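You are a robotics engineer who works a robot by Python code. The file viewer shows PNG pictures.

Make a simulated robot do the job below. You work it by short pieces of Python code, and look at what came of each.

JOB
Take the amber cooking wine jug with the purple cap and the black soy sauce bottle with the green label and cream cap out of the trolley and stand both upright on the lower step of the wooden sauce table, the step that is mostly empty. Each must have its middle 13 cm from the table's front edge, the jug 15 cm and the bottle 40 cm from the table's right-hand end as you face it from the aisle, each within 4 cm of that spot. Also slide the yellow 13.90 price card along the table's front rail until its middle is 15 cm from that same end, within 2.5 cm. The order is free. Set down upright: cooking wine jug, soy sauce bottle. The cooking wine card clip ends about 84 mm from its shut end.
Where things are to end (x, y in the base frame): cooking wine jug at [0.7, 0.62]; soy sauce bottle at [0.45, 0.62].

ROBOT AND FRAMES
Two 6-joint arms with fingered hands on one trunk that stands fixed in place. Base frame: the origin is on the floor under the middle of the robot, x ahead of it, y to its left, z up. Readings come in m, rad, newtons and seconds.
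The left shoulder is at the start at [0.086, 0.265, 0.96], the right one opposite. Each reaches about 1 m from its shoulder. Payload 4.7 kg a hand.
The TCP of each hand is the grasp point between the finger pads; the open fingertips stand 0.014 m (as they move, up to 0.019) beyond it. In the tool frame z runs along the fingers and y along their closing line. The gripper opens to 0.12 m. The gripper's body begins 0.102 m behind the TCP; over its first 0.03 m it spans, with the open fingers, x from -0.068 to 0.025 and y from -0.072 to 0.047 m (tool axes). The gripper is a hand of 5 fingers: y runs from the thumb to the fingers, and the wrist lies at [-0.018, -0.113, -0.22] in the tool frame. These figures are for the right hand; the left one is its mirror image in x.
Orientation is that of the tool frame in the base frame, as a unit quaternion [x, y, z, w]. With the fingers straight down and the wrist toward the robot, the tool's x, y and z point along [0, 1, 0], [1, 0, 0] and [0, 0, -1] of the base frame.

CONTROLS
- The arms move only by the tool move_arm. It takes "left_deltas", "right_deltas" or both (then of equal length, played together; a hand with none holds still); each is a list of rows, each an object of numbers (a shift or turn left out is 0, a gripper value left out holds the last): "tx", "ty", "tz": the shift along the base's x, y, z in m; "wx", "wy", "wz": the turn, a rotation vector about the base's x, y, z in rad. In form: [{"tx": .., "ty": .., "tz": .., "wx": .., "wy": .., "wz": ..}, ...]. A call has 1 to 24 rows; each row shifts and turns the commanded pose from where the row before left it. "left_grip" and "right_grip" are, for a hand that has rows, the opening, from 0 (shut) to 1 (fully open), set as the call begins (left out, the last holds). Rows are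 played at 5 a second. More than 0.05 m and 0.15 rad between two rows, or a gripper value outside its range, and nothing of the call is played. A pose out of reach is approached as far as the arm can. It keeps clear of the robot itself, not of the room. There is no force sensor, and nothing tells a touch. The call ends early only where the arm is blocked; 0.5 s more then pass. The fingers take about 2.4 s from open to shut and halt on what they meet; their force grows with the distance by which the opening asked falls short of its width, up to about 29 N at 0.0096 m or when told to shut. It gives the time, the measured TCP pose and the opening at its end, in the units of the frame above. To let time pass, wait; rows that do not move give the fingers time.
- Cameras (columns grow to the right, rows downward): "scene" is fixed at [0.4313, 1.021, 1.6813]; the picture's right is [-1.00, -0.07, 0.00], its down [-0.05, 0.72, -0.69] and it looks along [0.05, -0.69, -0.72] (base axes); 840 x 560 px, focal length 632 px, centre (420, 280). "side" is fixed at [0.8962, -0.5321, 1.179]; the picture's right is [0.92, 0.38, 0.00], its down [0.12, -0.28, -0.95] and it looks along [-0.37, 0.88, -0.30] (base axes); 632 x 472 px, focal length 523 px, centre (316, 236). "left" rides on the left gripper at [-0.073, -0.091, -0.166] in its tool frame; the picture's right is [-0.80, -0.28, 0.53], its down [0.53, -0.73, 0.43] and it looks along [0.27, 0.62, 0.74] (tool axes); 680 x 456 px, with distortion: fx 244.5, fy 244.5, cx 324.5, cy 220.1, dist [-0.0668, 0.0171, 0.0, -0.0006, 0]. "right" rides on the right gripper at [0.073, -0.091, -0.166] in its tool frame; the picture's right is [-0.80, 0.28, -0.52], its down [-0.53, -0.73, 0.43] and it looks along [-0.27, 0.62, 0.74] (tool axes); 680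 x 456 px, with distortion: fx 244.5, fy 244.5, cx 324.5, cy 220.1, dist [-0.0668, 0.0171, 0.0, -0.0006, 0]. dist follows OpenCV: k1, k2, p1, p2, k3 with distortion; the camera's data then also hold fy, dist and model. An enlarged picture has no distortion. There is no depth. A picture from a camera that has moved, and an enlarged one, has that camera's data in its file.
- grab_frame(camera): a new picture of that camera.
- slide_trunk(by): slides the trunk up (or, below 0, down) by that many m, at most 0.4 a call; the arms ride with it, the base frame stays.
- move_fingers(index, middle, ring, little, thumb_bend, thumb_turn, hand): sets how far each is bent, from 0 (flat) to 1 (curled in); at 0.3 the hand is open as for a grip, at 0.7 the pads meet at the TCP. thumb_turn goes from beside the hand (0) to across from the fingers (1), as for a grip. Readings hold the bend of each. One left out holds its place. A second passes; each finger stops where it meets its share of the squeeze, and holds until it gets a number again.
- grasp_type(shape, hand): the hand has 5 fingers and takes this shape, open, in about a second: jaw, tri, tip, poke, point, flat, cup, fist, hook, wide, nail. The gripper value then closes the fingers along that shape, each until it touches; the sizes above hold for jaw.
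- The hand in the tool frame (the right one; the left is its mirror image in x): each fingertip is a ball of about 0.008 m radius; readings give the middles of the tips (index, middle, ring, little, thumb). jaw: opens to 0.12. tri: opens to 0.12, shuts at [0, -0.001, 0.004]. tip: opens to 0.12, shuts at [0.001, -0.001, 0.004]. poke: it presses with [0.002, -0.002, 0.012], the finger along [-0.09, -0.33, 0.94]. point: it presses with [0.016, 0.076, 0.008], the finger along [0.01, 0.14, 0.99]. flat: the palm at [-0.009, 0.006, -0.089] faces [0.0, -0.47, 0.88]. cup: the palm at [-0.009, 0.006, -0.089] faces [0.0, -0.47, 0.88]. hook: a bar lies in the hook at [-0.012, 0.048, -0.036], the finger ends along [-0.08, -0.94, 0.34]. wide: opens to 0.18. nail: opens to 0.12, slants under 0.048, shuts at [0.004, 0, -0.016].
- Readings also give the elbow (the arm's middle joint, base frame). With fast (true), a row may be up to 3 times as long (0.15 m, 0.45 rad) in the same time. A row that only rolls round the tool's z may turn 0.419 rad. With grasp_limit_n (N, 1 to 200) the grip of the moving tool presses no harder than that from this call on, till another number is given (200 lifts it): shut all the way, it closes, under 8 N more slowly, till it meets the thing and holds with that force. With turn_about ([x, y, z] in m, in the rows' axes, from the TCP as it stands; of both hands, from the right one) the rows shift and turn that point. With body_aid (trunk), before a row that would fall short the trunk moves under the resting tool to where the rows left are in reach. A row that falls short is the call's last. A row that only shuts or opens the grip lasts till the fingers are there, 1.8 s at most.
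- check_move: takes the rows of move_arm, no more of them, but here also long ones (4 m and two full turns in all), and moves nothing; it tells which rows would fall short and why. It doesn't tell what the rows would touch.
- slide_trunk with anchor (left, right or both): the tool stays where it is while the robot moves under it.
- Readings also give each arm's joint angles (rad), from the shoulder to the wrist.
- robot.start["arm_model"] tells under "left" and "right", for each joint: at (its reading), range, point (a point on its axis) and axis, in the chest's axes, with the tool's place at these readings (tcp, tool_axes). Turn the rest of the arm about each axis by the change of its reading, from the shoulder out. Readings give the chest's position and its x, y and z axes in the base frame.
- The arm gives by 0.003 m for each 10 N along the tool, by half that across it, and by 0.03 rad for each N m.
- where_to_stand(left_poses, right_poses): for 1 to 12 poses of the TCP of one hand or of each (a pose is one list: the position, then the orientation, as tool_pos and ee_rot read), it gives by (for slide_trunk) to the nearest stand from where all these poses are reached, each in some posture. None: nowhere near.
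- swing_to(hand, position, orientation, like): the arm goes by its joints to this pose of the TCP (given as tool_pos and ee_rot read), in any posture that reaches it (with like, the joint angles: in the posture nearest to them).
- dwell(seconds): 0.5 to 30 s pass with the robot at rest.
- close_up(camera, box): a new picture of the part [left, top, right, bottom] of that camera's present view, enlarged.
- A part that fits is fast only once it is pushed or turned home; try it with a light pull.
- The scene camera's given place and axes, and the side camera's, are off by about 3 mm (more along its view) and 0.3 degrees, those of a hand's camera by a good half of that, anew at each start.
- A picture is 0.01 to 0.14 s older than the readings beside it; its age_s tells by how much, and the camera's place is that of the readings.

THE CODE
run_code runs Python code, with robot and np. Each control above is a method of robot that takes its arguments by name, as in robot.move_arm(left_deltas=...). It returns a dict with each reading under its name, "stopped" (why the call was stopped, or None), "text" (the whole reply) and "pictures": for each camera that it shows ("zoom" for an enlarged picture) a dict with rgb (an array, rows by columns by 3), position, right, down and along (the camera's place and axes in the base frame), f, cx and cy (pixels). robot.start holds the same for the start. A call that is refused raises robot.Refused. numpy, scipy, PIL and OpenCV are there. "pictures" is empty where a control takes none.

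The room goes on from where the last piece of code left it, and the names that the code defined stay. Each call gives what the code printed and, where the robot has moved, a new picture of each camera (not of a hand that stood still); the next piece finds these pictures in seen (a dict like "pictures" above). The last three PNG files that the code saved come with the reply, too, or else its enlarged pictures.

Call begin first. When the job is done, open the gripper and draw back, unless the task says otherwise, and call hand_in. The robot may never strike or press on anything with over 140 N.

Request:
begin()

```text
The code runs in /workdir/runs/start0.
time: 0.0
left_tool_pos: [0.3555, 0.4456, 1.1469]
left_ee_rot: [0.707, 0.707, 0.0, -0.001]
left_finger_gap: 0.1194
left_shape: jaw
left_bend: [0.3, 0.3, 0.3, 0.3, 0.3, 0.97]
left_fingertips: [[-0.0073, 0.068, 0.0038], [0.0125, 0.0688, 0.0047], [0.0332, 0.0696, 0.0005], [0.0507, 0.0675, -0.0219], [-0.0005, -0.0684, 0.0022]]
left_joint angles: [0.803, 2.25, 0.0, 1.969, 2.192, -1.468, 0.538]
left_elbow: [-0.005, 0.6059, 1.2026]
right_tool_pos: [0.7035, 0.0946, 1.1834]
right_ee_rot: [0.707, 0.707, -0.001, 0.0]
right_finger_gap: 0.1197
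right_shape: jaw
right_bend: [0.3, 0.3, 0.3, 0.3, 0.3, 0.97]
right_fingertips: [[0.0067, 0.0679, 0.0038], [-0.0126, 0.0685, 0.0048], [-0.0327, 0.0686, -0.0004], [-0.0512, 0.0672, -0.0218], [-0.0004, -0.0687, 0.0032]]
right_joint angles: [2.047, 0.023, 0.0, 0.702, 0.197, -2.014, 0.546]
right_elbow: [0.4367, -0.081, 1.1545]
trunk travel left (down, up): [-0.43, 0.51]
chest position: [0.0023, 0.0026, 0.954]
chest axes: [[1.0, 0.0004, -0.0032], [-0.0004, 1.0, -0.0026], [0.0032, 0.0026, 1.0]]
at 0 s; pictures: scene, right, left, side
```

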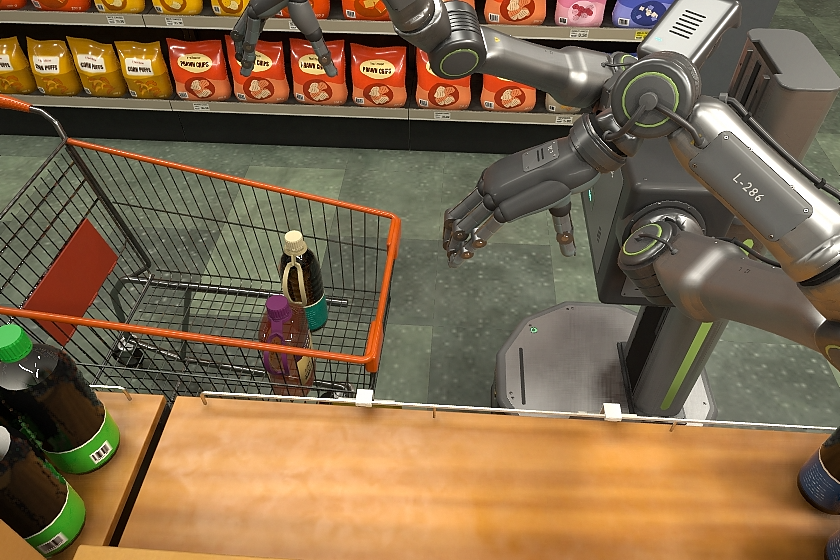

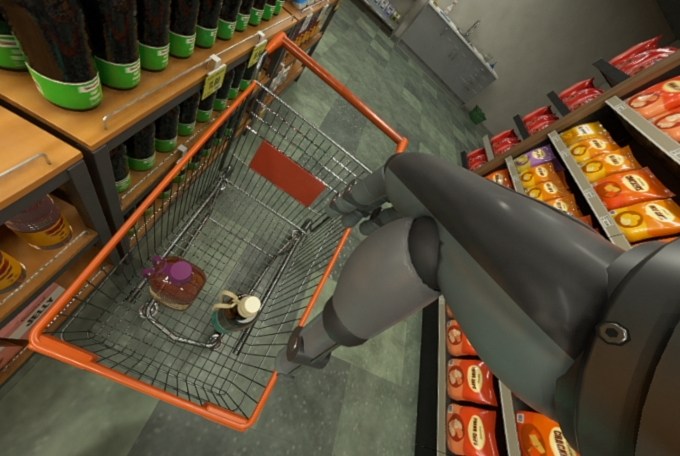

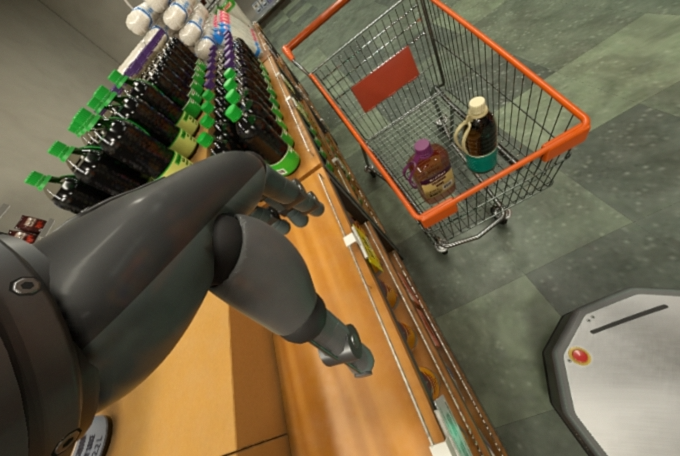

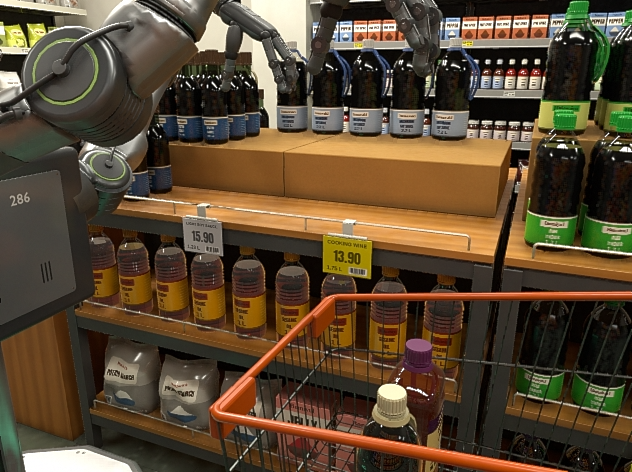

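```python
import numpy as np, cv2, json
from PIL import Image
from scipy.spatial.transform import Rotation as Rot
np.set_printoptions(precision=4, suppress=True)
S=robot.start
print(S.keys())
print(S['arm_model'])
for k,p in S['pictures'].items():
    print(k,{a:(b if a!='rgb' else b.shape) for a,b in p.items()})
def save(p,name):
    Image.fromarray(np.asarray(p['rgb']).astype(np.uint8)).save(name)
def zoom(cam,box,name=None):
    r=robot.close_up(camera=cam,box=box)
    p=r['pictures']['zoom']
    if name: save(p,name)
    return p
z1=zoom('scene',[220,200,400,420],'z1.png')
z2=zoom('side',[290,190,520,300],'z2.png')
z3=zoom('side',[330,320,480,472],'z3.png')
for p in (z1,z2,z3): print({a:(b if a!='rgb' else b.shape) for a,b in p.items()})
```

```text
dict_keys(['stopped', 'text', 'time', 'left_tool_pos', 'left_ee_rot', 'left_finger_gap', 'left_shape', 'left_bend', 'left_fingertips', 'left_joint angles', 'left_elbow', 'right_tool_pos', 'right_ee_rot', 'right_finger_gap', 'right_shape', 'right_bend', 'right_fingertips', 'right_joint angles', 'right_elbow', 'trunk travel left (down, up)', 'chest position', 'chest axes', 'pictures', 'arm_model'])
{'left': {'at': [0.80285, 2.25025, 0.0, 1.96821, 2.19248, -1.46747, 0.53721], 'range': [[-1.15192, 2.96706], [-0.40143, 2.56563], [0.0, 0.0], [0.03491, 2.51327], [-2.86234, 2.86234], [-2.00713, 2.00713], [-3.00197, 3.00197]], 'point': [[0.067, 0.1888, 0.001], [0.083, 0.2623, 0.0078], [0.0487, 0.3661, 0.0746], [-0.009, 0.6012, 0.2528], [0.0691, 0.5694, 0.3222], [0.2337, 0.4561, 0.4183], [0.267, 0.4563, 0.3745]], 'axis': [[0.0009, -0.9546, -0.298], [0.6925, -0.2143, 0.6888], [0.0, 0.0, 0.0], [0.6697, 0.5459, -0.5035], [-0.7423, 0.5111, -0.4333], [-0.4069, -0.8576, -0.3144], [-0.6061, -0.004, 0.7954]], 'slides': [False, False, False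, False, False, False, False], 'tcp': [0.3483, 0.4393, 0.1985], 'tool_axes': [[-0.0001, 1.0, 0.005], [1.0, 0.0001, 0.0053], [0.0053, 0.005, -1.0]]}, 'right': {'at': [2.04675, 0.02269, 0.0, 0.70215, 0.1967, -2.01359, 0.54699], 'range': [[-1.15192, 2.96706], [-0.40143, 2.56563], [0.0, 0.0], [0.03491, 2.51327], [-2.86234, 2.86234], [-2.00713, 2.00713], [-3.00197, 3.00197]], 'point': [[0.067, -0.1937, 0.0], [0.0867, -0.2598, 0.031], [0.1961, -0.2097, 0.0751], [0.4364, -0.0844, 0.2053], [0.5026, -0.034, 0.2761], [0.5811, 0.0695, 0.4557], [0.6144, 0.0697, 0.412]], 'axis': [[-0.0009, -0.9561, 0.293], [0.4609, -0.2605, -0.8484], [0.0, 0.0, 0.0], [0.2421, -0.8828, 0.4026], [0.3542, 0.4667, 0.8104], [0.414, -0.8553, 0.3116], [0.606, 0.0034, -0.7955]], 'slides': [False, False, False, False, False, False, False], 'tcp': [0.6956, 0.0883, 0.2361], 'tool_axes': [[-0.0003, 1.0, 0.0041], [1.0, 0.0002, 0.0052], [0.0052, 0.0041, -1.0]]}}
scene {'position': array([0.4313, 1.021 , 1.6813]), 'right': array([-0.9977, -0.0677,  0.    ]), 'down': array([-0.0489,  0.7205, -0.6917]), 'along': array([ 0.0468, -0.6901, -0.7222]), 'f': 632.4, 'cx': 420.0, 'cy': 280.0, 'age_s': 0.044, 'rgb': (560, 840, 3)}
right {'position': array([0.6125, 0.1692, 1.3493]), 'right': array([ 0.2816, -0.8028,  0.5254]), 'down': array([-0.7333, -0.5332, -0.4218]), 'along': array([ 0.6188, -0.2666, -0.7389]), 'f': 244.5, 'cx': 324.5, 'cy': 220.1, 'fy': 244.5, 'dist': array([-0.0668,  0.0171,  0.    , -0.0006,  0.    ]), 'model': 'radial', 'age_s': 0.02, 'rgb': (456, 680, 3)}
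left {'position': array([0.2638, 0.3736, 1.3125]), 'right': array([-0.2797, -0.8037, -0.5251]), 'down': array([-0.7336,  0.5317, -0.4231]), 'along': array([ 0.6193,  0.2669, -0.7383]), 'f': 244.5, 'cx': 324.5, 'cy': 220.1, 'fy': 244.5, 'dist': array([-0.0668,  0.0171,  0.    , -0.0006,  0.    ]), 'model': 'radial', 'age_s': 0.052, 'rgb': (456, 680, 3)}
side {'position': array([ 0.8962, -0.5321,  1.179 ]), 'right': array([0.9234, 0.3838, 0.    ]), 'down': array([ 0.115 , -0.2767, -0.954 ]), 'along': array([-0.3662,  0.881 , -0.2997]), 'f': 522.7, 'cx': 316.0, 'cy': 236.0, 'age_s': 0.022, 'rgb': (472, 632, 3)}
{'position': array([0.4313, 1.021 , 1.6813]), 'right': array([-0.9977, -0.0677,  0.    ]), 'down': array([-0.0489,  0.7205, -0.6917]), 'along': array([ 0.0468, -0.6901, -0.7222]), 'f': 1609.6, 'cx': 700.0, 'cy': 203.6, 'age_s': 0.044, 'rgb': (560, 840, 3)}
{'position': array([ 0.8962, -0.5321,  1.179 ]), 'right': array([0.9234, 0.3838, 0.    ]), 'down': array([ 0.115 , -0.2767, -0.954 ]), 'along': array([-0.3662,  0.881 , -0.2997]), 'f': 1436.4, 'cx': 71.4, 'cy': 211.3, 'age_s': 0.022, 'rgb': (472, 632, 3)}
{'position': array([ 0.8962, -0.5321,  1.179 ]), 'right': array([0.9234, 0.3838, 0.    ]), 'down': array([ 0.115 , -0.2767, -0.954 ]), 'along': array([-0.3662,  0.881 , -0.2997]), 'f': 1623.3, 'cx': 39.6, 'cy': -260.8, 'age_s': 0.022, 'rgb': (472, 632, 3)}
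at 0 s; pictures: z1.png, z2.png, z3.png
```

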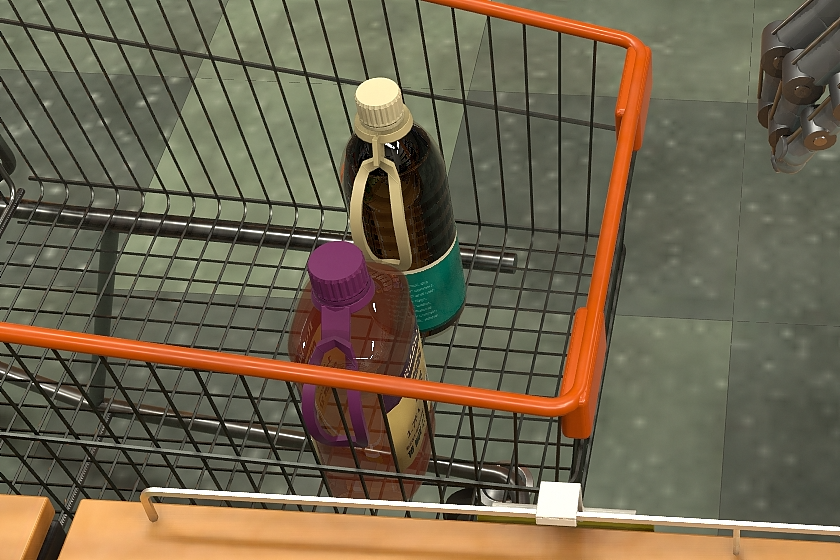

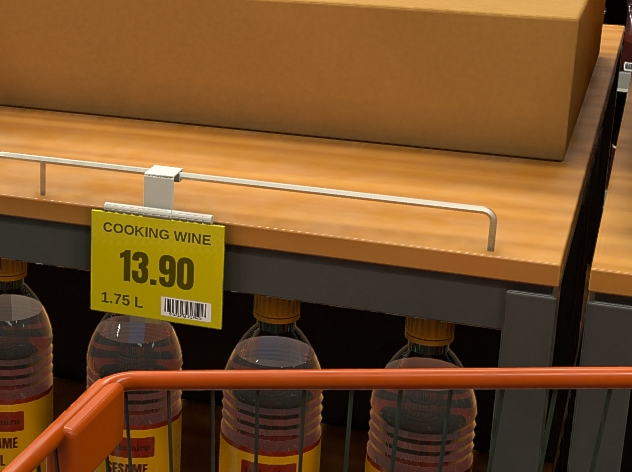

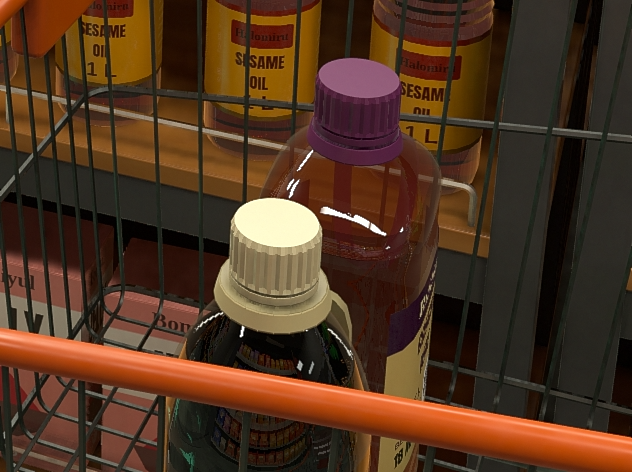

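```python
def ray(p,u,v):
    if 'dist' in p and p.get('dist') is not None:
        K=np.array([[p['f'],0,p['cx']],[0,p.get('fy',p['f']),p['cy']],[0,0,1]])
        xy=cv2.undistortPointsIter(np.array([[[u,v]]],float),K,np.array(p['dist']),None,None,(cv2.TERM_CRITERIA_COUNT|cv2.TERM_CRITERIA_EPS,100,1e-9))[0,0]
    else:
        xy=[(u-p['cx'])/p['f'],(v-p['cy'])/p['f']]
    d=np.array(p['right'])*xy[0]+np.array(p['down'])*xy[1]+np.array(p['along'])
    return np.array(p['position']),d/np.linalg.norm(d)
def tri(*obs):
    A=np.zeros((3,3));b=np.zeros(3);rs=[ray(*o) for o in obs]
    for o,d in rs:
        M=np.eye(3)-np.outer(d,d);A+=M;b+=M@o
    x=np.linalg.solve(A,b)
    return x,np.array([np.linalg.norm(np.cross(x-o,d)) for o,d in rs])
def onplane(p,u,v,val,ax=2):
    o,d=ray(p,u,v);return o+d*(val-o[ax])/d[ax]
def proj(p,X):
    X=np.atleast_2d(X)-np.array(p['position'])
    c=np.stack([X@np.array(p['right']),X@np.array(p['down']),X@np.array(p['along'])],1)
    x=c[:,0]/c[:,2];y=c[:,1]/c[:,2]
    if 'dist' in p and p.get('dist') is not None:
        k1,k2,p1,p2,k3=p['dist'];r2=x*x+y*y;s=1+k1*r2+k2*r2**2+k3*r2**3
        x,y=x*s+2*p1*x*y+p2*(r2+2*x*x),y*s+p1*(r2+2*y*y)+2*p2*x*y
    return np.stack([p['cx']+p['f']*x,p['cy']+p['f']*y],1)
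P0=S['pictures']
print('purple cap top',tri((z1,335,260),(z3,358,76),(P0['right'],180,270),(P0['left'],422,145)))
print('cream cap top',tri((z1,378,92),(z3,275,218),(P0['right'],252,304),(P0['left'],477,101)))
print('rail end foot',tri((z1,154,519),(z2,491,250)))
print('clip top',tri((z1,559,492),(z2,163,171)))
print('post foot',tri((z1,737,556),(z2,43,195)))
print('corner',tri((z1,79,500),(z2,559,268)))
print('trolley corner near table',tri((z1,572,408),(z2,120,380)))
print('trolley corner far',tri((P0['scene'],397,217),(P0['side'],217,412)))
z4=zoom('scene',[100,360,420,560],'z4.png')
z5=zoom('right',[120,220,300,370],'z5.png')
z6=zoom('left',[380,80,530,220],'z6.png')
```

```text
purple cap top (array([0.7625, 0.2225, 0.7615]), array([0.0031, 0.0016, 0.0024, 0.0033]))
cream cap top (array([0.7626, 0.0528, 0.782 ]), array([0.0018, 0.002 , 0.0025, 0.002 ]))
rail end foot (array([0.7994, 0.5036, 0.8376]), array([0.0013, 0.0013]))
clip top (array([0.5498, 0.4906, 0.8734]), array([0.0013, 0.0013]))
post foot (array([0.4422, 0.5043, 0.8373]), array([0.002, 0.002]))
corner (array([0.8494, 0.4918, 0.8348]), array([0.0028, 0.0028]))
trolley corner near table (array([0.5682, 0.3459, 0.7593]), array([0.0004, 0.0004]))
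trolley corner far (array([ 0.5561, -0.0494,  0.7599]), array([0.0009, 0.0009]))
at 0 s; pictures: z4.png, z5.png, z6.png
```

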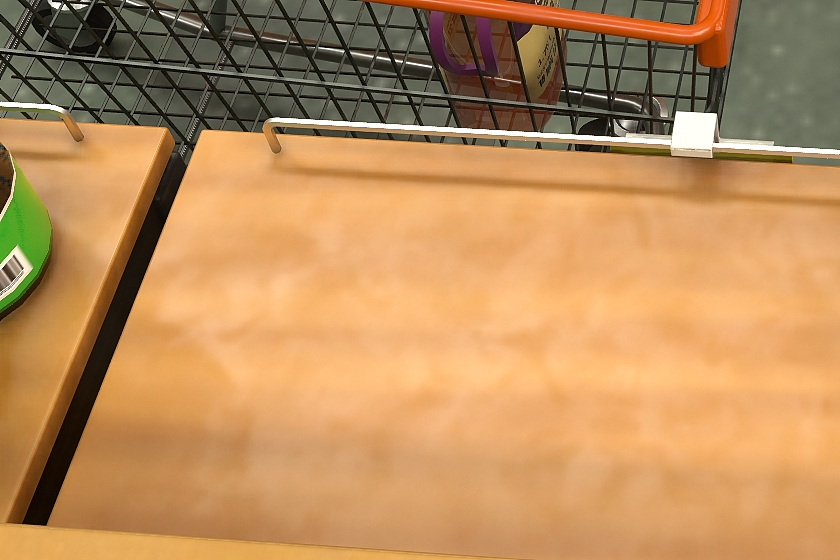

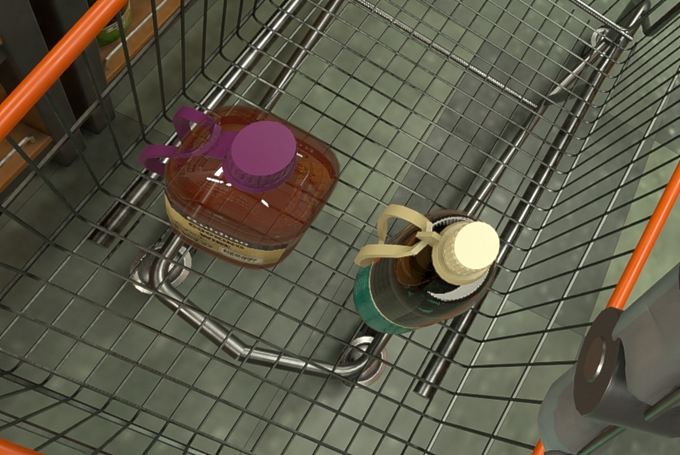

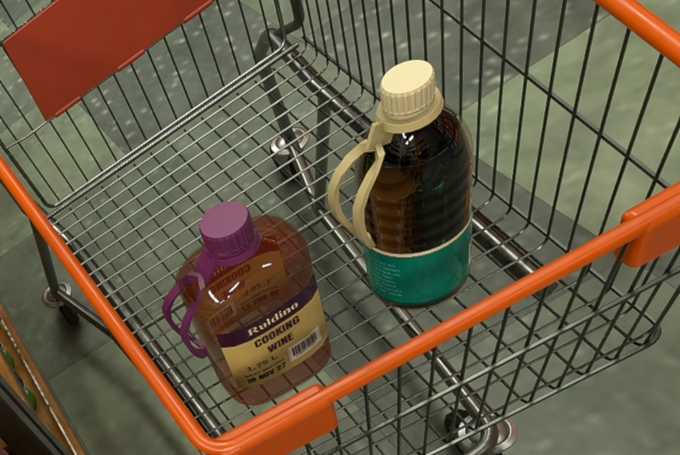

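```python
J,_=tri((z1,335,260),(z3,358,76),(z5,264,148),(z6,225,218));print(J,_)
B,_=tri((z1,378,92),(z3,275,218),(z5,476,245),(z6,407,77));print(B,_)
def overlay(p,curves,name,scale=1):
    im=np.asarray(p['rgb']).astype(np.uint8).copy()
    if scale!=1: im=cv2.resize(im,None,fx=scale,fy=scale,interpolation=cv2.INTER_CUBIC)
    for c in curves:
        uv=proj(p,c)*scale
        if len(uv)==1: cv2.circle(im,tuple(np.round(uv[0]).astype(int)),3,(0,255,255),1)
        else: cv2.polylines(im,[np.round(uv).astype(np.int32)],False,(0,255,255),1)
    Image.fromarray(im).save(name)
def circ(c,z,r):
    t=np.linspace(0,2*np.pi,60);return np.stack([c[0]+r*np.cos(t),c[1]+r*np.sin(t),0*t+z],1)
cs=[circ(J,J[2],.0215),circ(J,J[2]-.025,.0215),circ(B,B[2],.019),circ(B,B[2]-.025,.019),circ(B,0.50,.047),circ(J,0.5,.05)]
overlay(z6,cs,'o1.png',1.5);overlay(z1,cs,'o2.png',1.2);overlay(z3,cs,'o3.png',1.5)
print('step back',tri((z4,48,524),(z2,563,160)), onplane(z2,563,160,0.836), onplane(z4,48,524,.836))
print('upper step',onplane(P0['side'],510,142,0.765,1),onplane(P0['side'],285,152,0.765,1))
```

```text
[0.763  0.221  0.7619] [0.0024 0.0019 0.0016 0.0023]
[0.7625 0.0525 0.7815] [0.0021 0.0019 0.002  0.0025]
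step back (array([0.8348, 0.7314, 0.8534]), array([0.0062, 0.0062])) [0.8261 0.7879 0.836 ] [0.8502 0.7254 0.836 ]
upper step [0.8428 0.765  1.0241] [0.2648 0.765  0.9687]
at 0 s; pictures: o1.png, o2.png, o3.png
```

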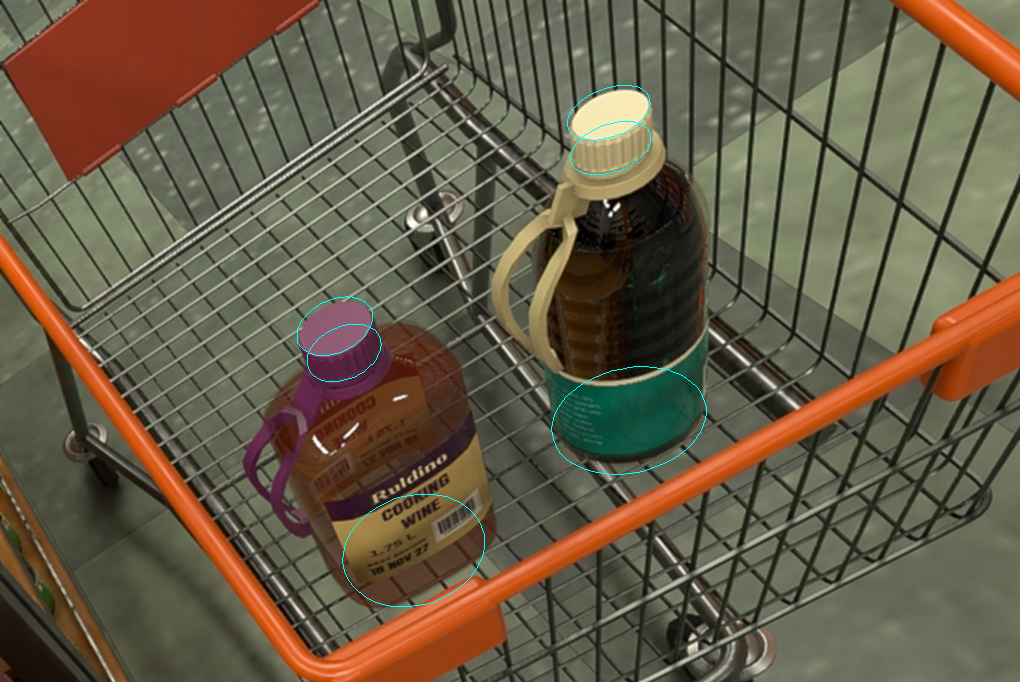

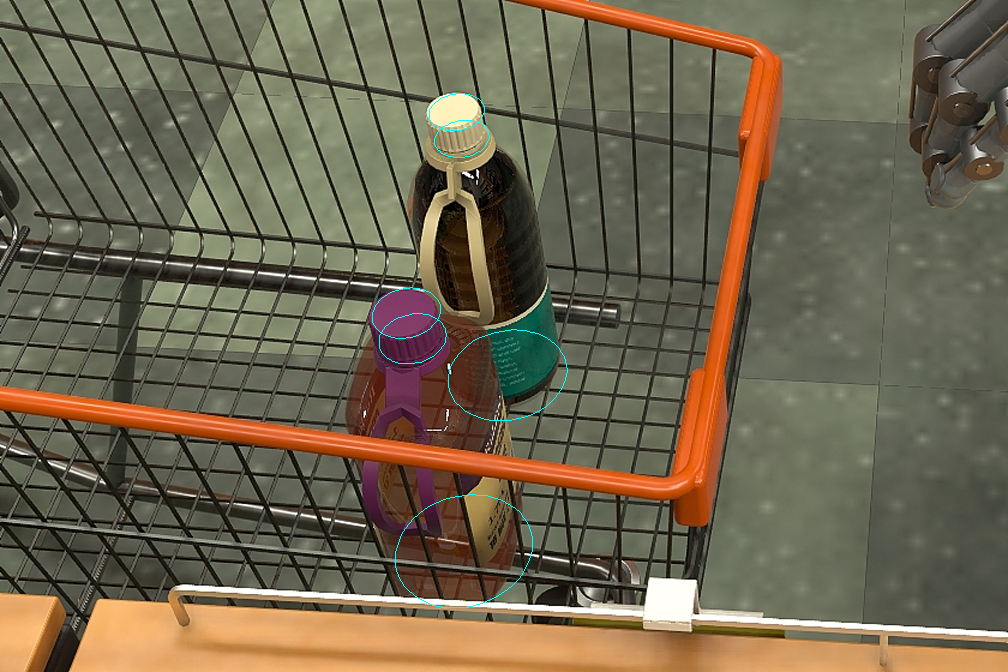

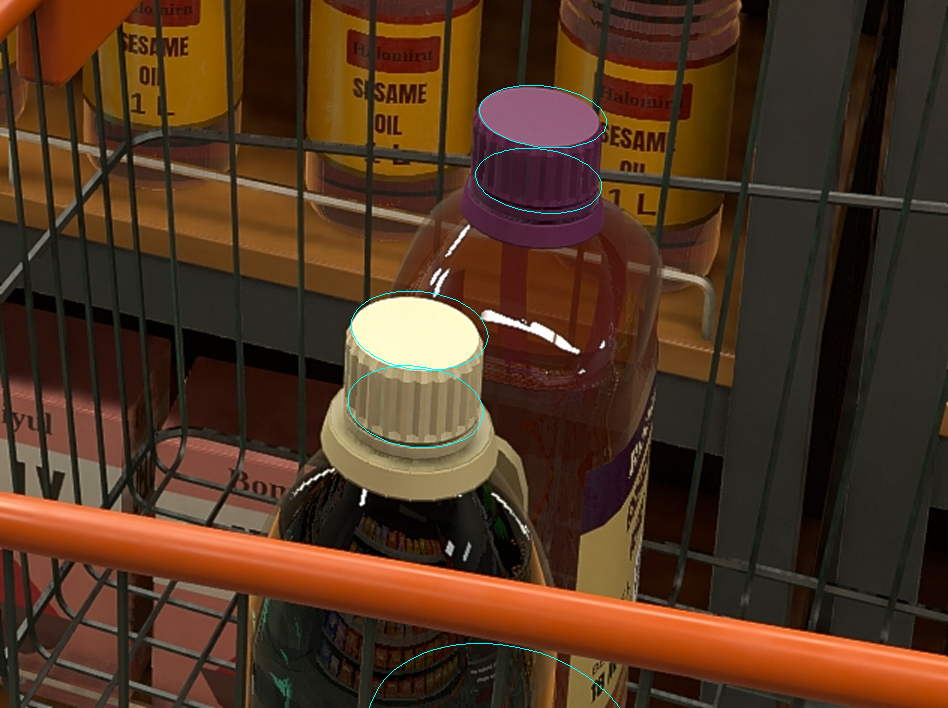

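```python
c1=zoom('left',[320,205,410,285],'c1.png')
c2=zoom('scene',[320,370,420,430],'c2.png')
c3=zoom('side',[305,205,400,285],'c3.png')
```

```text
at 0 s; pictures: c1.png, c2.png, c3.png
```

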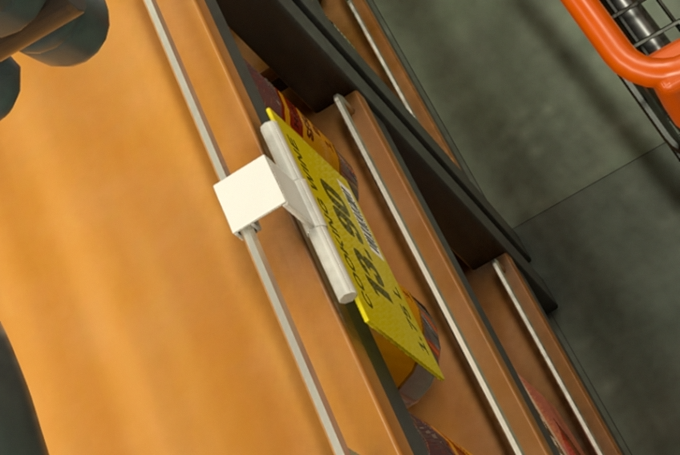

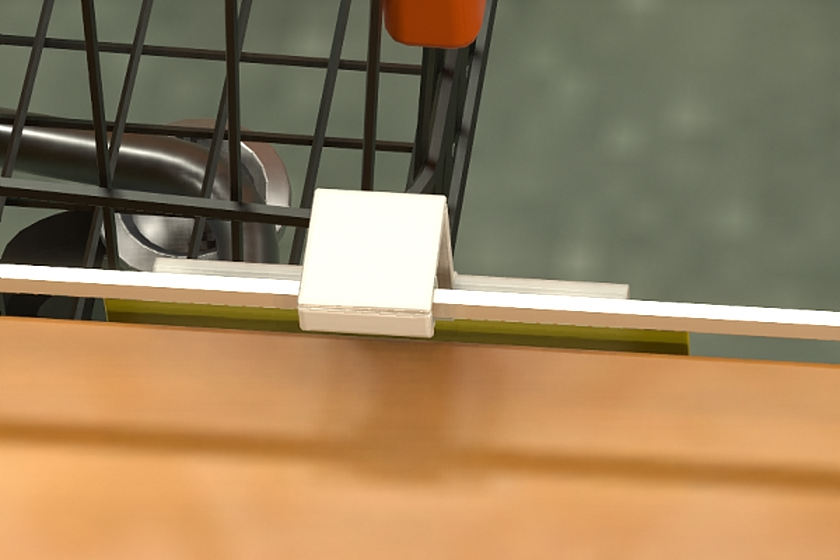

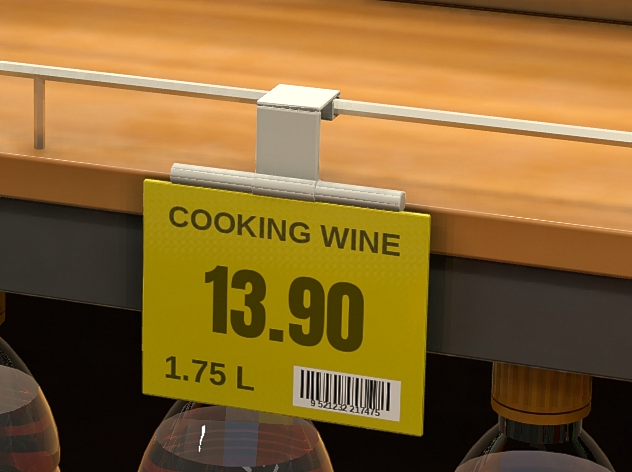

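```python
print('front,-x',tri((c1,286,202),(c2,446,196),(c3,257,101)))
print('front,+x',tri((c1,265,154),(c2,315,189),(c3,321,107)))
print('back,-x',tri((c1,234,233),(c2,433,311),(c3,279,84)))
print('back,+x',tri((c1,213,186),(c2,299,305),(c3,340,90)))
print('card top -x',tri((c1,366,322),(c3,144,180)))
print('card top +x',tri((c1,268,108),(c3,431,214)))
print('card bot -x',tri((c1,441,380),(c3,142,394)))
print('bar -x',tri((c1,347,297),(c3,173,172),(c2,628,292)))
ST={'r':S}
def upd(r):
    ST['r']=r
    if r.get('stopped'): print('STOPPED',r['stopped'])
    return r
def pose(h):
    r=ST['r'];return np.array(r[h+'_tool_pos']),Rot.from_quat(r[h+'_ee_rot'])
def show(h='left'):
    r=ST['r'];print('t',r['time'],{k[len(h)+1:]:r[k] for k in r if k.startswith(h+'_')},'chest',r.get('chest position'))
r=upd(robot.grasp_type(shape='tri',hand='left'));show()
print(r['text'])
```

```text
front,-x (array([0.5372, 0.4828, 0.872 ]), array([0.0007, 0.002 , 0.0015]))
front,+x (array([0.5612, 0.4829, 0.8721]), array([0.001 , 0.0019, 0.0012]))
back,-x (array([0.5371, 0.5069, 0.8721]), array([0.0005, 0.0017, 0.0014]))
back,+x (array([0.5607, 0.5074, 0.8722]), array([0.0006, 0.0019, 0.0015]))
card top -x (array([0.493 , 0.4817, 0.8379]), array([0.0009, 0.0009]))
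card top +x (array([0.6026, 0.4813, 0.8378]), array([0.0003, 0.0003]))
card bot -x (array([0.4932, 0.482 , 0.7532]), array([0.0016, 0.0016]))
bar -x (array([0.5051, 0.4827, 0.8421]), array([0.0012, 0.0017, 0.002 ]))
t 0.9 {'tool_pos': [0.3556, 0.4458, 1.1468], 'ee_rot': [0.706, 0.708, -0.001, -0.001], 'finger_gap': 0.1183, 'shape': 'tri', 'bend': [0.31, 0.3, 0.93, 0.92, 0.31, 0.97], 'fingertips': [[-0.0102, 0.0675, 0.004], [0.0098, 0.068, 0.0052], [0.03, -0.0086, -0.0626], [0.044, -0.0098, -0.0666], [0.0006, -0.0687, 0.0022]], 'joint angles': [0.803, 2.248, 0.0, 1.967, 2.192, -1.47, 0.539], 'elbow': [-0.0047, 0.6045, 1.2036]} chest [0.0023, 0.0026, 0.9541]
time: 0.9
left_tool_pos: [0.3556, 0.4458, 1.1468]
left_ee_rot: [0.706, 0.708, -0.001, -0.001]
left_finger_gap: 0.1183
left_shape: tri
left_bend: [0.31, 0.3, 0.93, 0.92, 0.31, 0.97]
left_fingertips: [[-0.0102, 0.0675, 0.004], [0.0098, 0.068, 0.0052], [0.03, -0.0086, -0.0626], [0.044, -0.0098, -0.0666], [0.0006, -0.0687, 0.0022]]
left_joint angles: [0.803, 2.248, 0.0, 1.967, 2.192, -1.47, 0.539]
left_elbow: [-0.0047, 0.6045, 1.2036]
right_tool_pos: [0.7042, 0.0941, 1.1843]
right_ee_rot: [0.707, 0.707, -0.001, 0.0]
right_finger_gap: 0.1197
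right_shape: jaw
right_bend: [0.3, 0.3, 0.3, 0.3, 0.3, 0.97]
right_fingertips: [[0.0067, 0.0679, 0.0038], [-0.0126, 0.0685, 0.0048], [-0.0327, 0.0686, -0.0004], [-0.0512, 0.0672, -0.0218], [-0.0004, -0.0687, 0.0032]]
right_joint angles: [2.049, 0.023, 0.0, 0.696, 0.197, -2.011, 0.545]
right_elbow: [0.4402, -0.0803, 1.159]
trunk travel left (down, up): [-0.43, 0.51]
chest position: [0.0023, 0.0026, 0.9541]
chest axes: [[1.0, -0.0001, -0.0031], [0.0, 1.0, -0.0026], [0.0031, 0.0026, 1.0]]
at 1 s; pictures: scene, side
```

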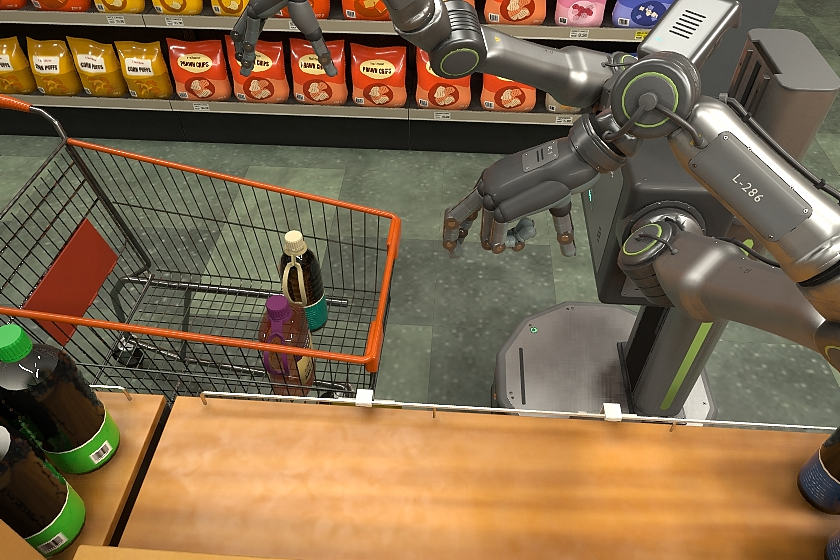

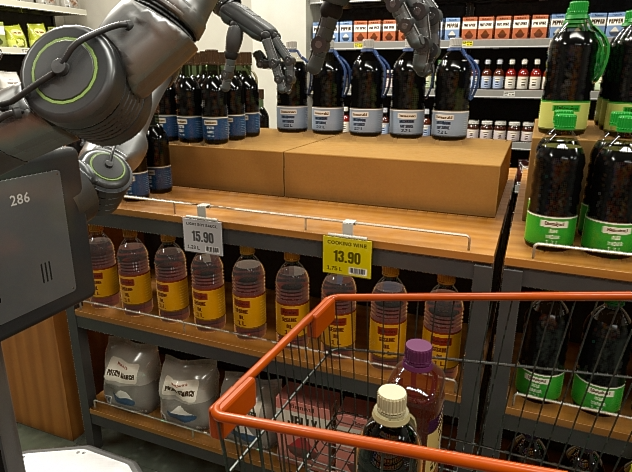

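```python
R0=Rot.from_matrix(np.array([[0,1,0],[1,0,0],[0,0,-1]]).T)
def mkrows(dp,dw,step=0.04,astep=0.12,smooth=False,n=None):
    if n is None: n=max(1,int(np.ceil(max(np.linalg.norm(dp)/step,np.linalg.norm(dw)/astep)*(1.5 if smooth else 1)-1e-9)))
    s=np.linspace(0,1,n+1)
    if smooth: s=3*s**2-2*s**3
    return [dict(zip(['tx','ty','tz','wx','wy','wz'],[float(v) for v in np.r_[dp*a,dw*a]])) for a in np.diff(s)]
def delta(h,p,R=None):
    p0,Rc=pose(h)
    dp=np.array(p,float)-p0
    dw=np.zeros(3) if R is None else (R*Rc.inv()).as_rotvec()
    return dp,dw
def play(h,rows,grip=None,**kw):
    for i in range(0,len(rows),24):
        a={h+'_deltas':rows[i:i+24]}
        if grip is not None: a[h+'_grip']=grip
        r=upd(robot.move_arm(**a,**kw))
        if r.get('stopped'): print(r['text']);break
    return r
def goto(h,p,R=None,step=0.04,astep=0.12,smooth=False,grip=None,**kw):
    dp,dw=delta(h,p,R)
    r=play(h,mkrows(dp,dw,step,astep,smooth),grip,**kw)
    p1,R1=pose(h)
    print('at',p1,'err',p1-np.array(p),'rot err',None if R is None else (R1*R.inv()).as_rotvec(),'gap',r[h+'_finger_gap'],'elbow',r[h+'_elbow'])
    return r
def rel(h,d,w=(0,0,0),step=0.04,astep=0.12,smooth=False,grip=None,**kw):
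    r=play(h,mkrows(np.array(d,float),np.array(w,float),step,astep,smooth),grip,**kw)
    p1,R1=pose(h);print('at',p1,'rot vs R0',(R1*R0.inv()).as_rotvec(),'gap',r[h+'_finger_gap'],'elbow',r[h+'_elbow'])
    return r
def chk(h,wps):
    p0,Rc=pose(h);rows=[]
    for p,R in wps:
        dp=np.array(p)-p0;dw=(R*Rc.inv()).as_rotvec()
        rows.append(dict(zip(['tx','ty','tz','wx','wy','wz'],[float(v) for v in np.r_[dp,dw]])));p0=np.array(p);Rc=R
    r=robot.check_move(**{h+'_deltas':rows});print(r['text']);return r
def tips(h='left'):
    p,R=pose(h);return p+R.apply(np.array(ST['r'][h+'_fingertips']))
r=upd(robot.grasp_type(shape='poke',hand='left'));show()
Rp=Rot.from_rotvec([0,-0.35,0])*R0
tipoff=np.array(r['left_fingertips'][0])
def tcp_for_tip(t): return np.array(t)-Rp.apply(tipoff)
chk('left',[(tcp_for_tip([0.505,0.486,0.95]),Rp),(tcp_for_tip([0.505,0.486,0.865]),Rp),(tcp_for_tip([0.68,0.486,0.865]),Rp),(tcp_for_tip([0.66,0.486,0.97]),Rp)])
```

```text
t 2.5 {'tool_pos': [0.3554, 0.4458, 1.1469], 'ee_rot': [0.707, 0.707, 0.0, -0.001], 'finger_gap': 0.0001, 'shape': 'poke', 'bend': [0.7, 0.9, 0.93, 0.91, 1.0, 0.9], 'fingertips': [[-0.003, 0.0016, 0.0038], [0.0114, -0.0042, -0.0499], [0.0299, -0.0083, -0.0614], [0.0452, -0.0098, -0.065], [-0.0163, 0.0, -0.0432]], 'joint angles': [0.805, 2.248, 0.0, 1.967, 2.192, -1.47, 0.539], 'elbow': [-0.0047, 0.6045, 1.2036]} chest [0.0022, 0.0026, 0.9541]
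left hand would fall short: row 1, 2, 3, 4 (row 1: the arm can't take that pose from this posture; short by 0.212 m and 0.297 rad; another posture of the arm reaches the last pose; with body_aid the robot looks for a place from which the rows are in reach)
left fingertips at the last pose, as now bent (base frame): [[0.66, 0.484, 0.971], [0.635, 0.498, 1.02], [0.626, 0.517, 1.029], [0.624, 0.533, 1.032], [0.641, 0.471, 1.014]]
at 2 s; pictures: scene, left, side
```

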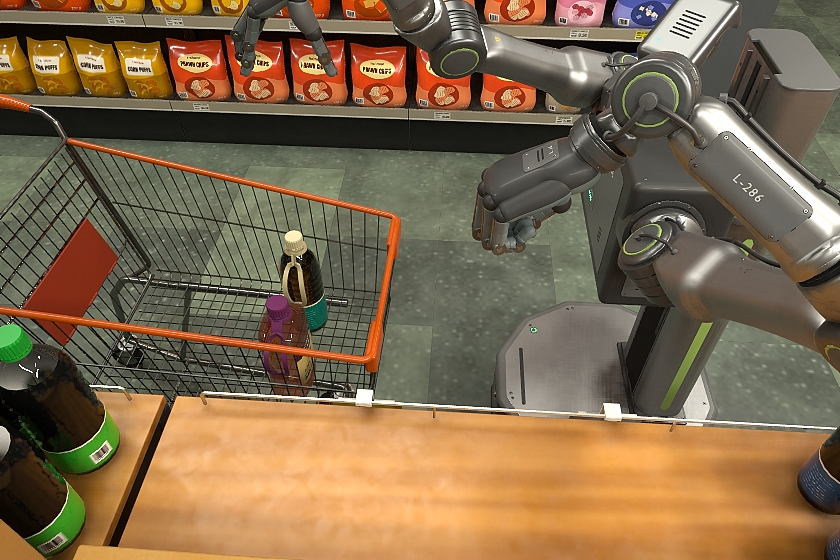

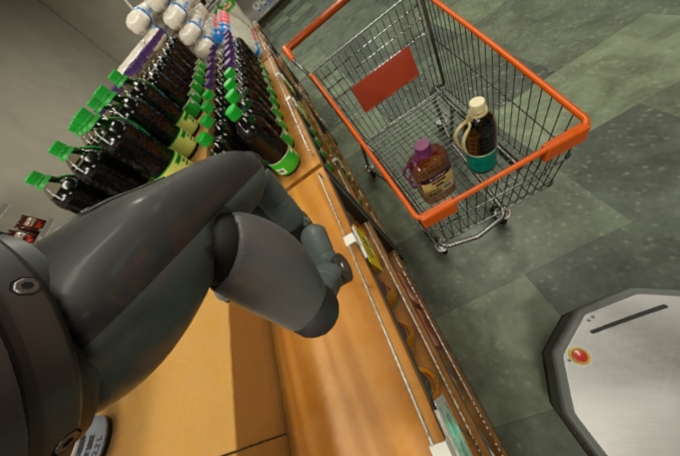

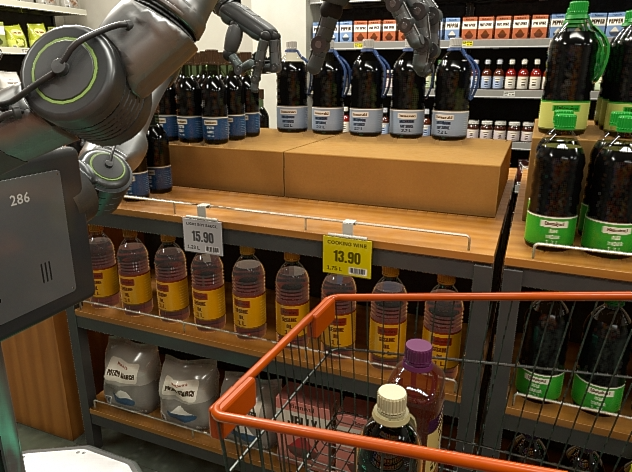

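```python
from scipy.optimize import least_squares
AM=S['arm_model']
CA=np.array(S['chest axes']).T
def fk(h,q,chest=None,full=False):
    m=AM[h];R=np.eye(3);t=np.zeros(3);pts=[]
    for i in range(7):
        pt=np.array(m['point'][i]);pts.append(R@pt+t)
        ax=np.array(m['axis'][i])
        if np.linalg.norm(ax)<.5: continue
        Ri=Rot.from_rotvec(ax/np.linalg.norm(ax)*(q[i]-m['at'][i])).as_matrix()
        t=t+R@(pt-Ri@pt);R=R@Ri
    c=np.array(ST['r']['chest position']) if chest is None else np.array([0.0023,0.0026,chest])
    p=CA@(R@np.array(m['tcp'])+t)+c
    Rt=CA@R@np.array(m['tool_axes']).T
    if full: return p,Rt,np.array([CA@x+c for x in pts])
    return p,Rt
IDX=[0,1,3,4,5,6]
def ik(h,p,R,q0,chest=None):
    rg=np.array(AM[h]['range'])[IDX];Rm=R.as_matrix()
    def f(x):
        q=np.zeros(7);q[IDX]=x;pp,RR=fk(h,q,chest)
        return np.r_[pp-p,0.3*Rot.from_matrix(RR@Rm.T).as_rotvec()]
    s=least_squares(f,np.clip(np.array(q0)[IDX],rg[:,0]+1e-4,rg[:,1]-1e-4),bounds=(rg[:,0],rg[:,1]),max_nfev=60)
    q=np.zeros(7);q[IDX]=s.x;return q,np.linalg.norm(s.fun)
def allik(h,p,R,chest=None,n=25):
    rg=np.array(AM[h]['range']);out=[];rs=np.random.RandomState(0)
    for k in range(n):
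        q,e=ik(h,np.array(p),R,rg[:,0]+rs.rand(7)*(rg[:,1]-rg[:,0]),chest)
        if e<1e-3 and not any(np.abs(q-o).max()<.05 for o in out): out.append(q)
    return out
print(fk('left',ST['r']['left_joint angles'],full=True))
import time
t0=time.time()
for ch in (0.954,1.15,1.35):
  for nm,p,R in [('card0',tcp_for_tip([0.505,0.486,0.865]),Rp),('card1',tcp_for_tip([0.68,0.486,0.865]),Rp),('jug',[.763,.221,.75],R0),('jugplace',[.7,.62,1.08],R0)]:
    for q in allik('left',p,R,ch,10): print(ch,nm,q,'elbow',fk('left',q,ch,True)[2][3])
print(time.time()-t0)
```

```text
(array([0.3508, 0.4428, 1.1507]), array([[-0.0013,  1.    ,  0.0024],
       [ 1.    ,  0.0014,  0.0003],
       [ 0.0003,  0.0024, -1.    ]]), array([[ 0.0691,  0.1914,  0.9544],
       [ 0.0852,  0.2649,  0.961 ],
       [ 0.0511,  0.3691,  1.0274],
       [-0.0058,  0.605 ,  1.2047],
       [ 0.0723,  0.5735,  1.2742],
       [ 0.2368,  0.4605,  1.3707],
       [ 0.27  ,  0.4605,  1.3268]]))
0.954 card1 [ 0.5812  1.1462  0.      1.9443  0.9197 -1.354   0.5038] elbow [0.2637 0.636  0.8433]
0.954 card1 [ 0.5809  1.1464  0.      1.9445 -2.2218  1.3536 -2.6375] elbow [0.2636 0.6361 0.8433]
0.954 jug [ 0.904   0.2485  0.      1.6498  0.1978 -1.8775  0.2564] elbow [0.4418 0.314  0.7284]
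0.954 jugplace [ 1.4188  1.0824  0.      0.9317  0.7871 -1.9081 -0.1989] elbow [0.3953 0.5531 1.0481]
1.15 card0 [-0.2386  1.3388  0.      2.3276  0.4848 -0.8356  0.9756] elbow [0.0441 0.6827 1.0513]
1.15 card0 [-1.0458  2.4861  0.      2.2803 -0.6144 -0.9637  2.8215] elbow [0.2793 0.5687 1.3552]
1.15 card0 [-0.2389  1.339   0.      2.3276 -2.657   0.8352 -2.1656] elbow [0.044  0.6827 1.0514]
1.15 card1 [ 0.2872  0.8889  0.      1.902   0.6541 -1.1016  0.3765] elbow [0.207  0.5912 0.9048]
1.15 card1 [ 0.287   0.8889  0.      1.9021 -2.4876  1.1014 -2.765 ] elbow [0.2069 0.5912 0.9047]
1.15 jug [ 0.6372  0.1318  0.      1.5097  0.0707 -1.48    0.1721] elbow [0.3589 0.2918 0.8286]
1.15 jugplace [ 0.8796  1.1237  0.      1.3072  1.035  -1.6448  0.0035] elbow [0.3304 0.6112 1.0977]
1.35 card0 [-0.259   0.7344  0.      1.9903  0.4446 -0.6698  0.3274] elbow [-0.0045  0.5514  1.0386]
1.35 card0 [-0.2591  0.7343  0.      1.9902 -2.6971  0.6696 -2.8141] elbow [-0.0046  0.5514  1.0385]
1.35 card1 [ 0.1577  0.6047  0.      1.5872  0.5402 -0.7409  0.0818] elbow [0.1686 0.5066 1.009 ]
1.35 jug [ 0.5486  0.0726  0.      1.0476  0.0159 -0.9316  0.1474] elbow [0.3254 0.274  1.0021]
1.35 jugplace [ 0.5573  0.9989  0.      1.3579  0.9687 -1.3397 -0.0187] elbow [0.2812 0.6054 1.1861]
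4.207886219024658
at 2 s; pictures: none, as the robot has not moved
```

```python
r=upd(robot.slide_trunk(by=0.4));show('left');show('right')
def track(h,wps,chest=None,q=None,start=None,n=6,verbose=True):
    q=np.array(ST['r'][h+'_joint angles']) if q is None else q
    p0,Rc=pose(h) if start is None else start
    for p,R in wps:
        p=np.array(p);dw=(R*Rc.inv()).as_rotvec();emax=0;mz=9
        for s in np.linspace(0,1,n+1)[1:]:
            q,e=ik(h,p0+(p-p0)*s,Rot.from_rotvec(dw*s)*Rc,q,chest);emax=max(emax,e);mz=min(mz,fk(h,q,chest,True)[2][3][2])
        if verbose: print(p,'q',q,'emax %.4f'%emax,'elbow',fk(h,q,chest,True)[2][3],'min elbow z %.3f'%mz)
        p0=p;Rc=R
    return q
wl=[([0.58,0.46,1.40],R0),([0.58,0.46,1.15],R0),(tcp_for_tip([0.505,0.486,0.95]),Rp),(tcp_for_tip([0.505,0.486,0.865]),Rp),(tcp_for_tip([0.68,0.486,0.865]),Rp)]
track('left',wl);chk('left',wl)
wr=[([0.65,-0.28,1.45],R0),([0.6,-0.28,1.3],R0)]
track('right',wr);chk('right',wr)
```

```text
t 8.0 {'tool_pos': [0.3566, 0.4445, 1.546], 'ee_rot': [0.707, 0.707, -0.001, -0.001], 'finger_gap': 0.0001, 'shape': 'poke', 'bend': [0.71, 0.93, 0.95, 0.96, 1.0, 1.0], 'fingertips': [[-0.003, 0.0005, 0.003], [0.0115, -0.0038, -0.0563], [0.0303, -0.0094, -0.0656], [0.0443, -0.0097, -0.0731], [-0.0072, -0.0038, -0.0487]], 'joint angles': [0.806, 2.248, 0.0, 1.97, 2.192, -1.47, 0.541], 'elbow': [-0.0031, 0.6064, 1.6052]} chest [0.0046, 0.0041, 1.3535]
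t 8.0 {'tool_pos': [0.704, 0.0953, 1.5842], 'ee_rot': [0.707, 0.707, -0.001, 0.0], 'finger_gap': 0.1199, 'shape': 'jaw', 'bend': [0.3, 0.3, 0.3, 0.3, 0.3, 0.97], 'fingertips': [[0.0067, 0.0679, 0.0038], [-0.0126, 0.0685, 0.0048], [-0.0327, 0.0686, -0.0004], [-0.0512, 0.0672, -0.0218], [-0.0004, -0.0687, 0.0032]], 'joint angles': [2.046, 0.023, 0.0, 0.707, 0.195, -2.018, 0.546], 'elbow': [0.4396, -0.083, 1.5574]} chest [0.0046, 0.0041, 1.3535]
[0.58 0.46 1.4 ] q [-0.1439  2.5656  0.      1.8344  2.4327 -0.5513  0.1734] emax 0.0125 elbow [0.1395 0.5032 1.705 ] min elbow z 1.615
[0.58 0.46 1.15] q [-0.6625  2.5656  0.      2.07   -0.1463 -0.171   2.636 ] emax 0.0312 elbow [0.2514 0.5227 1.6421] min elbow z 1.642
[0.5022 0.489  0.953 ] q [-1.1519  2.5656  0.      2.1964 -0.6655 -0.8997  2.9363] emax 0.0840 elbow [0.314  0.5539 1.5413] min elbow z 1.541
[0.5022 0.489  0.868 ] q [-1.1519  2.5656  0.      2.168  -0.6634 -0.797   2.9432] emax 0.1608 elbow [0.314  0.5539 1.5413] min elbow z 1.541
[0.6772 0.489  0.868 ] q [-1.1519  2.5656  0.      2.0236 -0.7673 -0.8252  3.002 ] emax 0.2270 elbow [0.314  0.5539 1.5413] min elbow z 1.541
left hand would fall short: row 1, 2, 3, 4, 5 (row 1: joint 2 at its end (1 is at the shoulder); short by 0.031 m and 0.0 rad; another posture of the arm reaches the last pose; with body_aid the robot looks for a place from which the rows are in reach)
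left fingertips at the last pose, as now bent (base frame): [[0.676, 0.486, 0.867], [0.652, 0.5, 0.921], [0.644, 0.519, 0.929], [0.64, 0.532, 0.935], [0.654, 0.482, 0.914]]
[ 0.65 -0.28  1.45] q [ 1.1893  0.8358  0.      1.8438  1.0474 -2.0071  0.6411] emax 0.1226 elbow [ 0.4454 -0.5007  1.3297] min elbow z 1.330
[ 0.6  -0.28  1.3 ] q [ 0.8817  0.8304  0.      2.1679  1.0372 -2.0071  0.7771] emax 0.0815 elbow [ 0.394  -0.5308  1.2255] min elbow z 1.226
right hand would fall short: row 1, 2 (row 1: joint 5 at its end (1 is at the shoulder); short by 0.399 m and 0.0 rad; no clear posture reaches the last pose from here; it does with the tool turned by [0.524, 0.0, 0.0] rad about the base axes; with body_aid the robot looks for a place from which the rows are in reach)
right fingertips at the last pose, as now bent (base frame): [[0.666, -0.275, 1.297], [0.666, -0.295, 1.296], [0.667, -0.315, 1.301], [0.665, -0.333, 1.323], [0.529, -0.282, 1.297]]
at 8 s; pictures: scene, right, left, side
```

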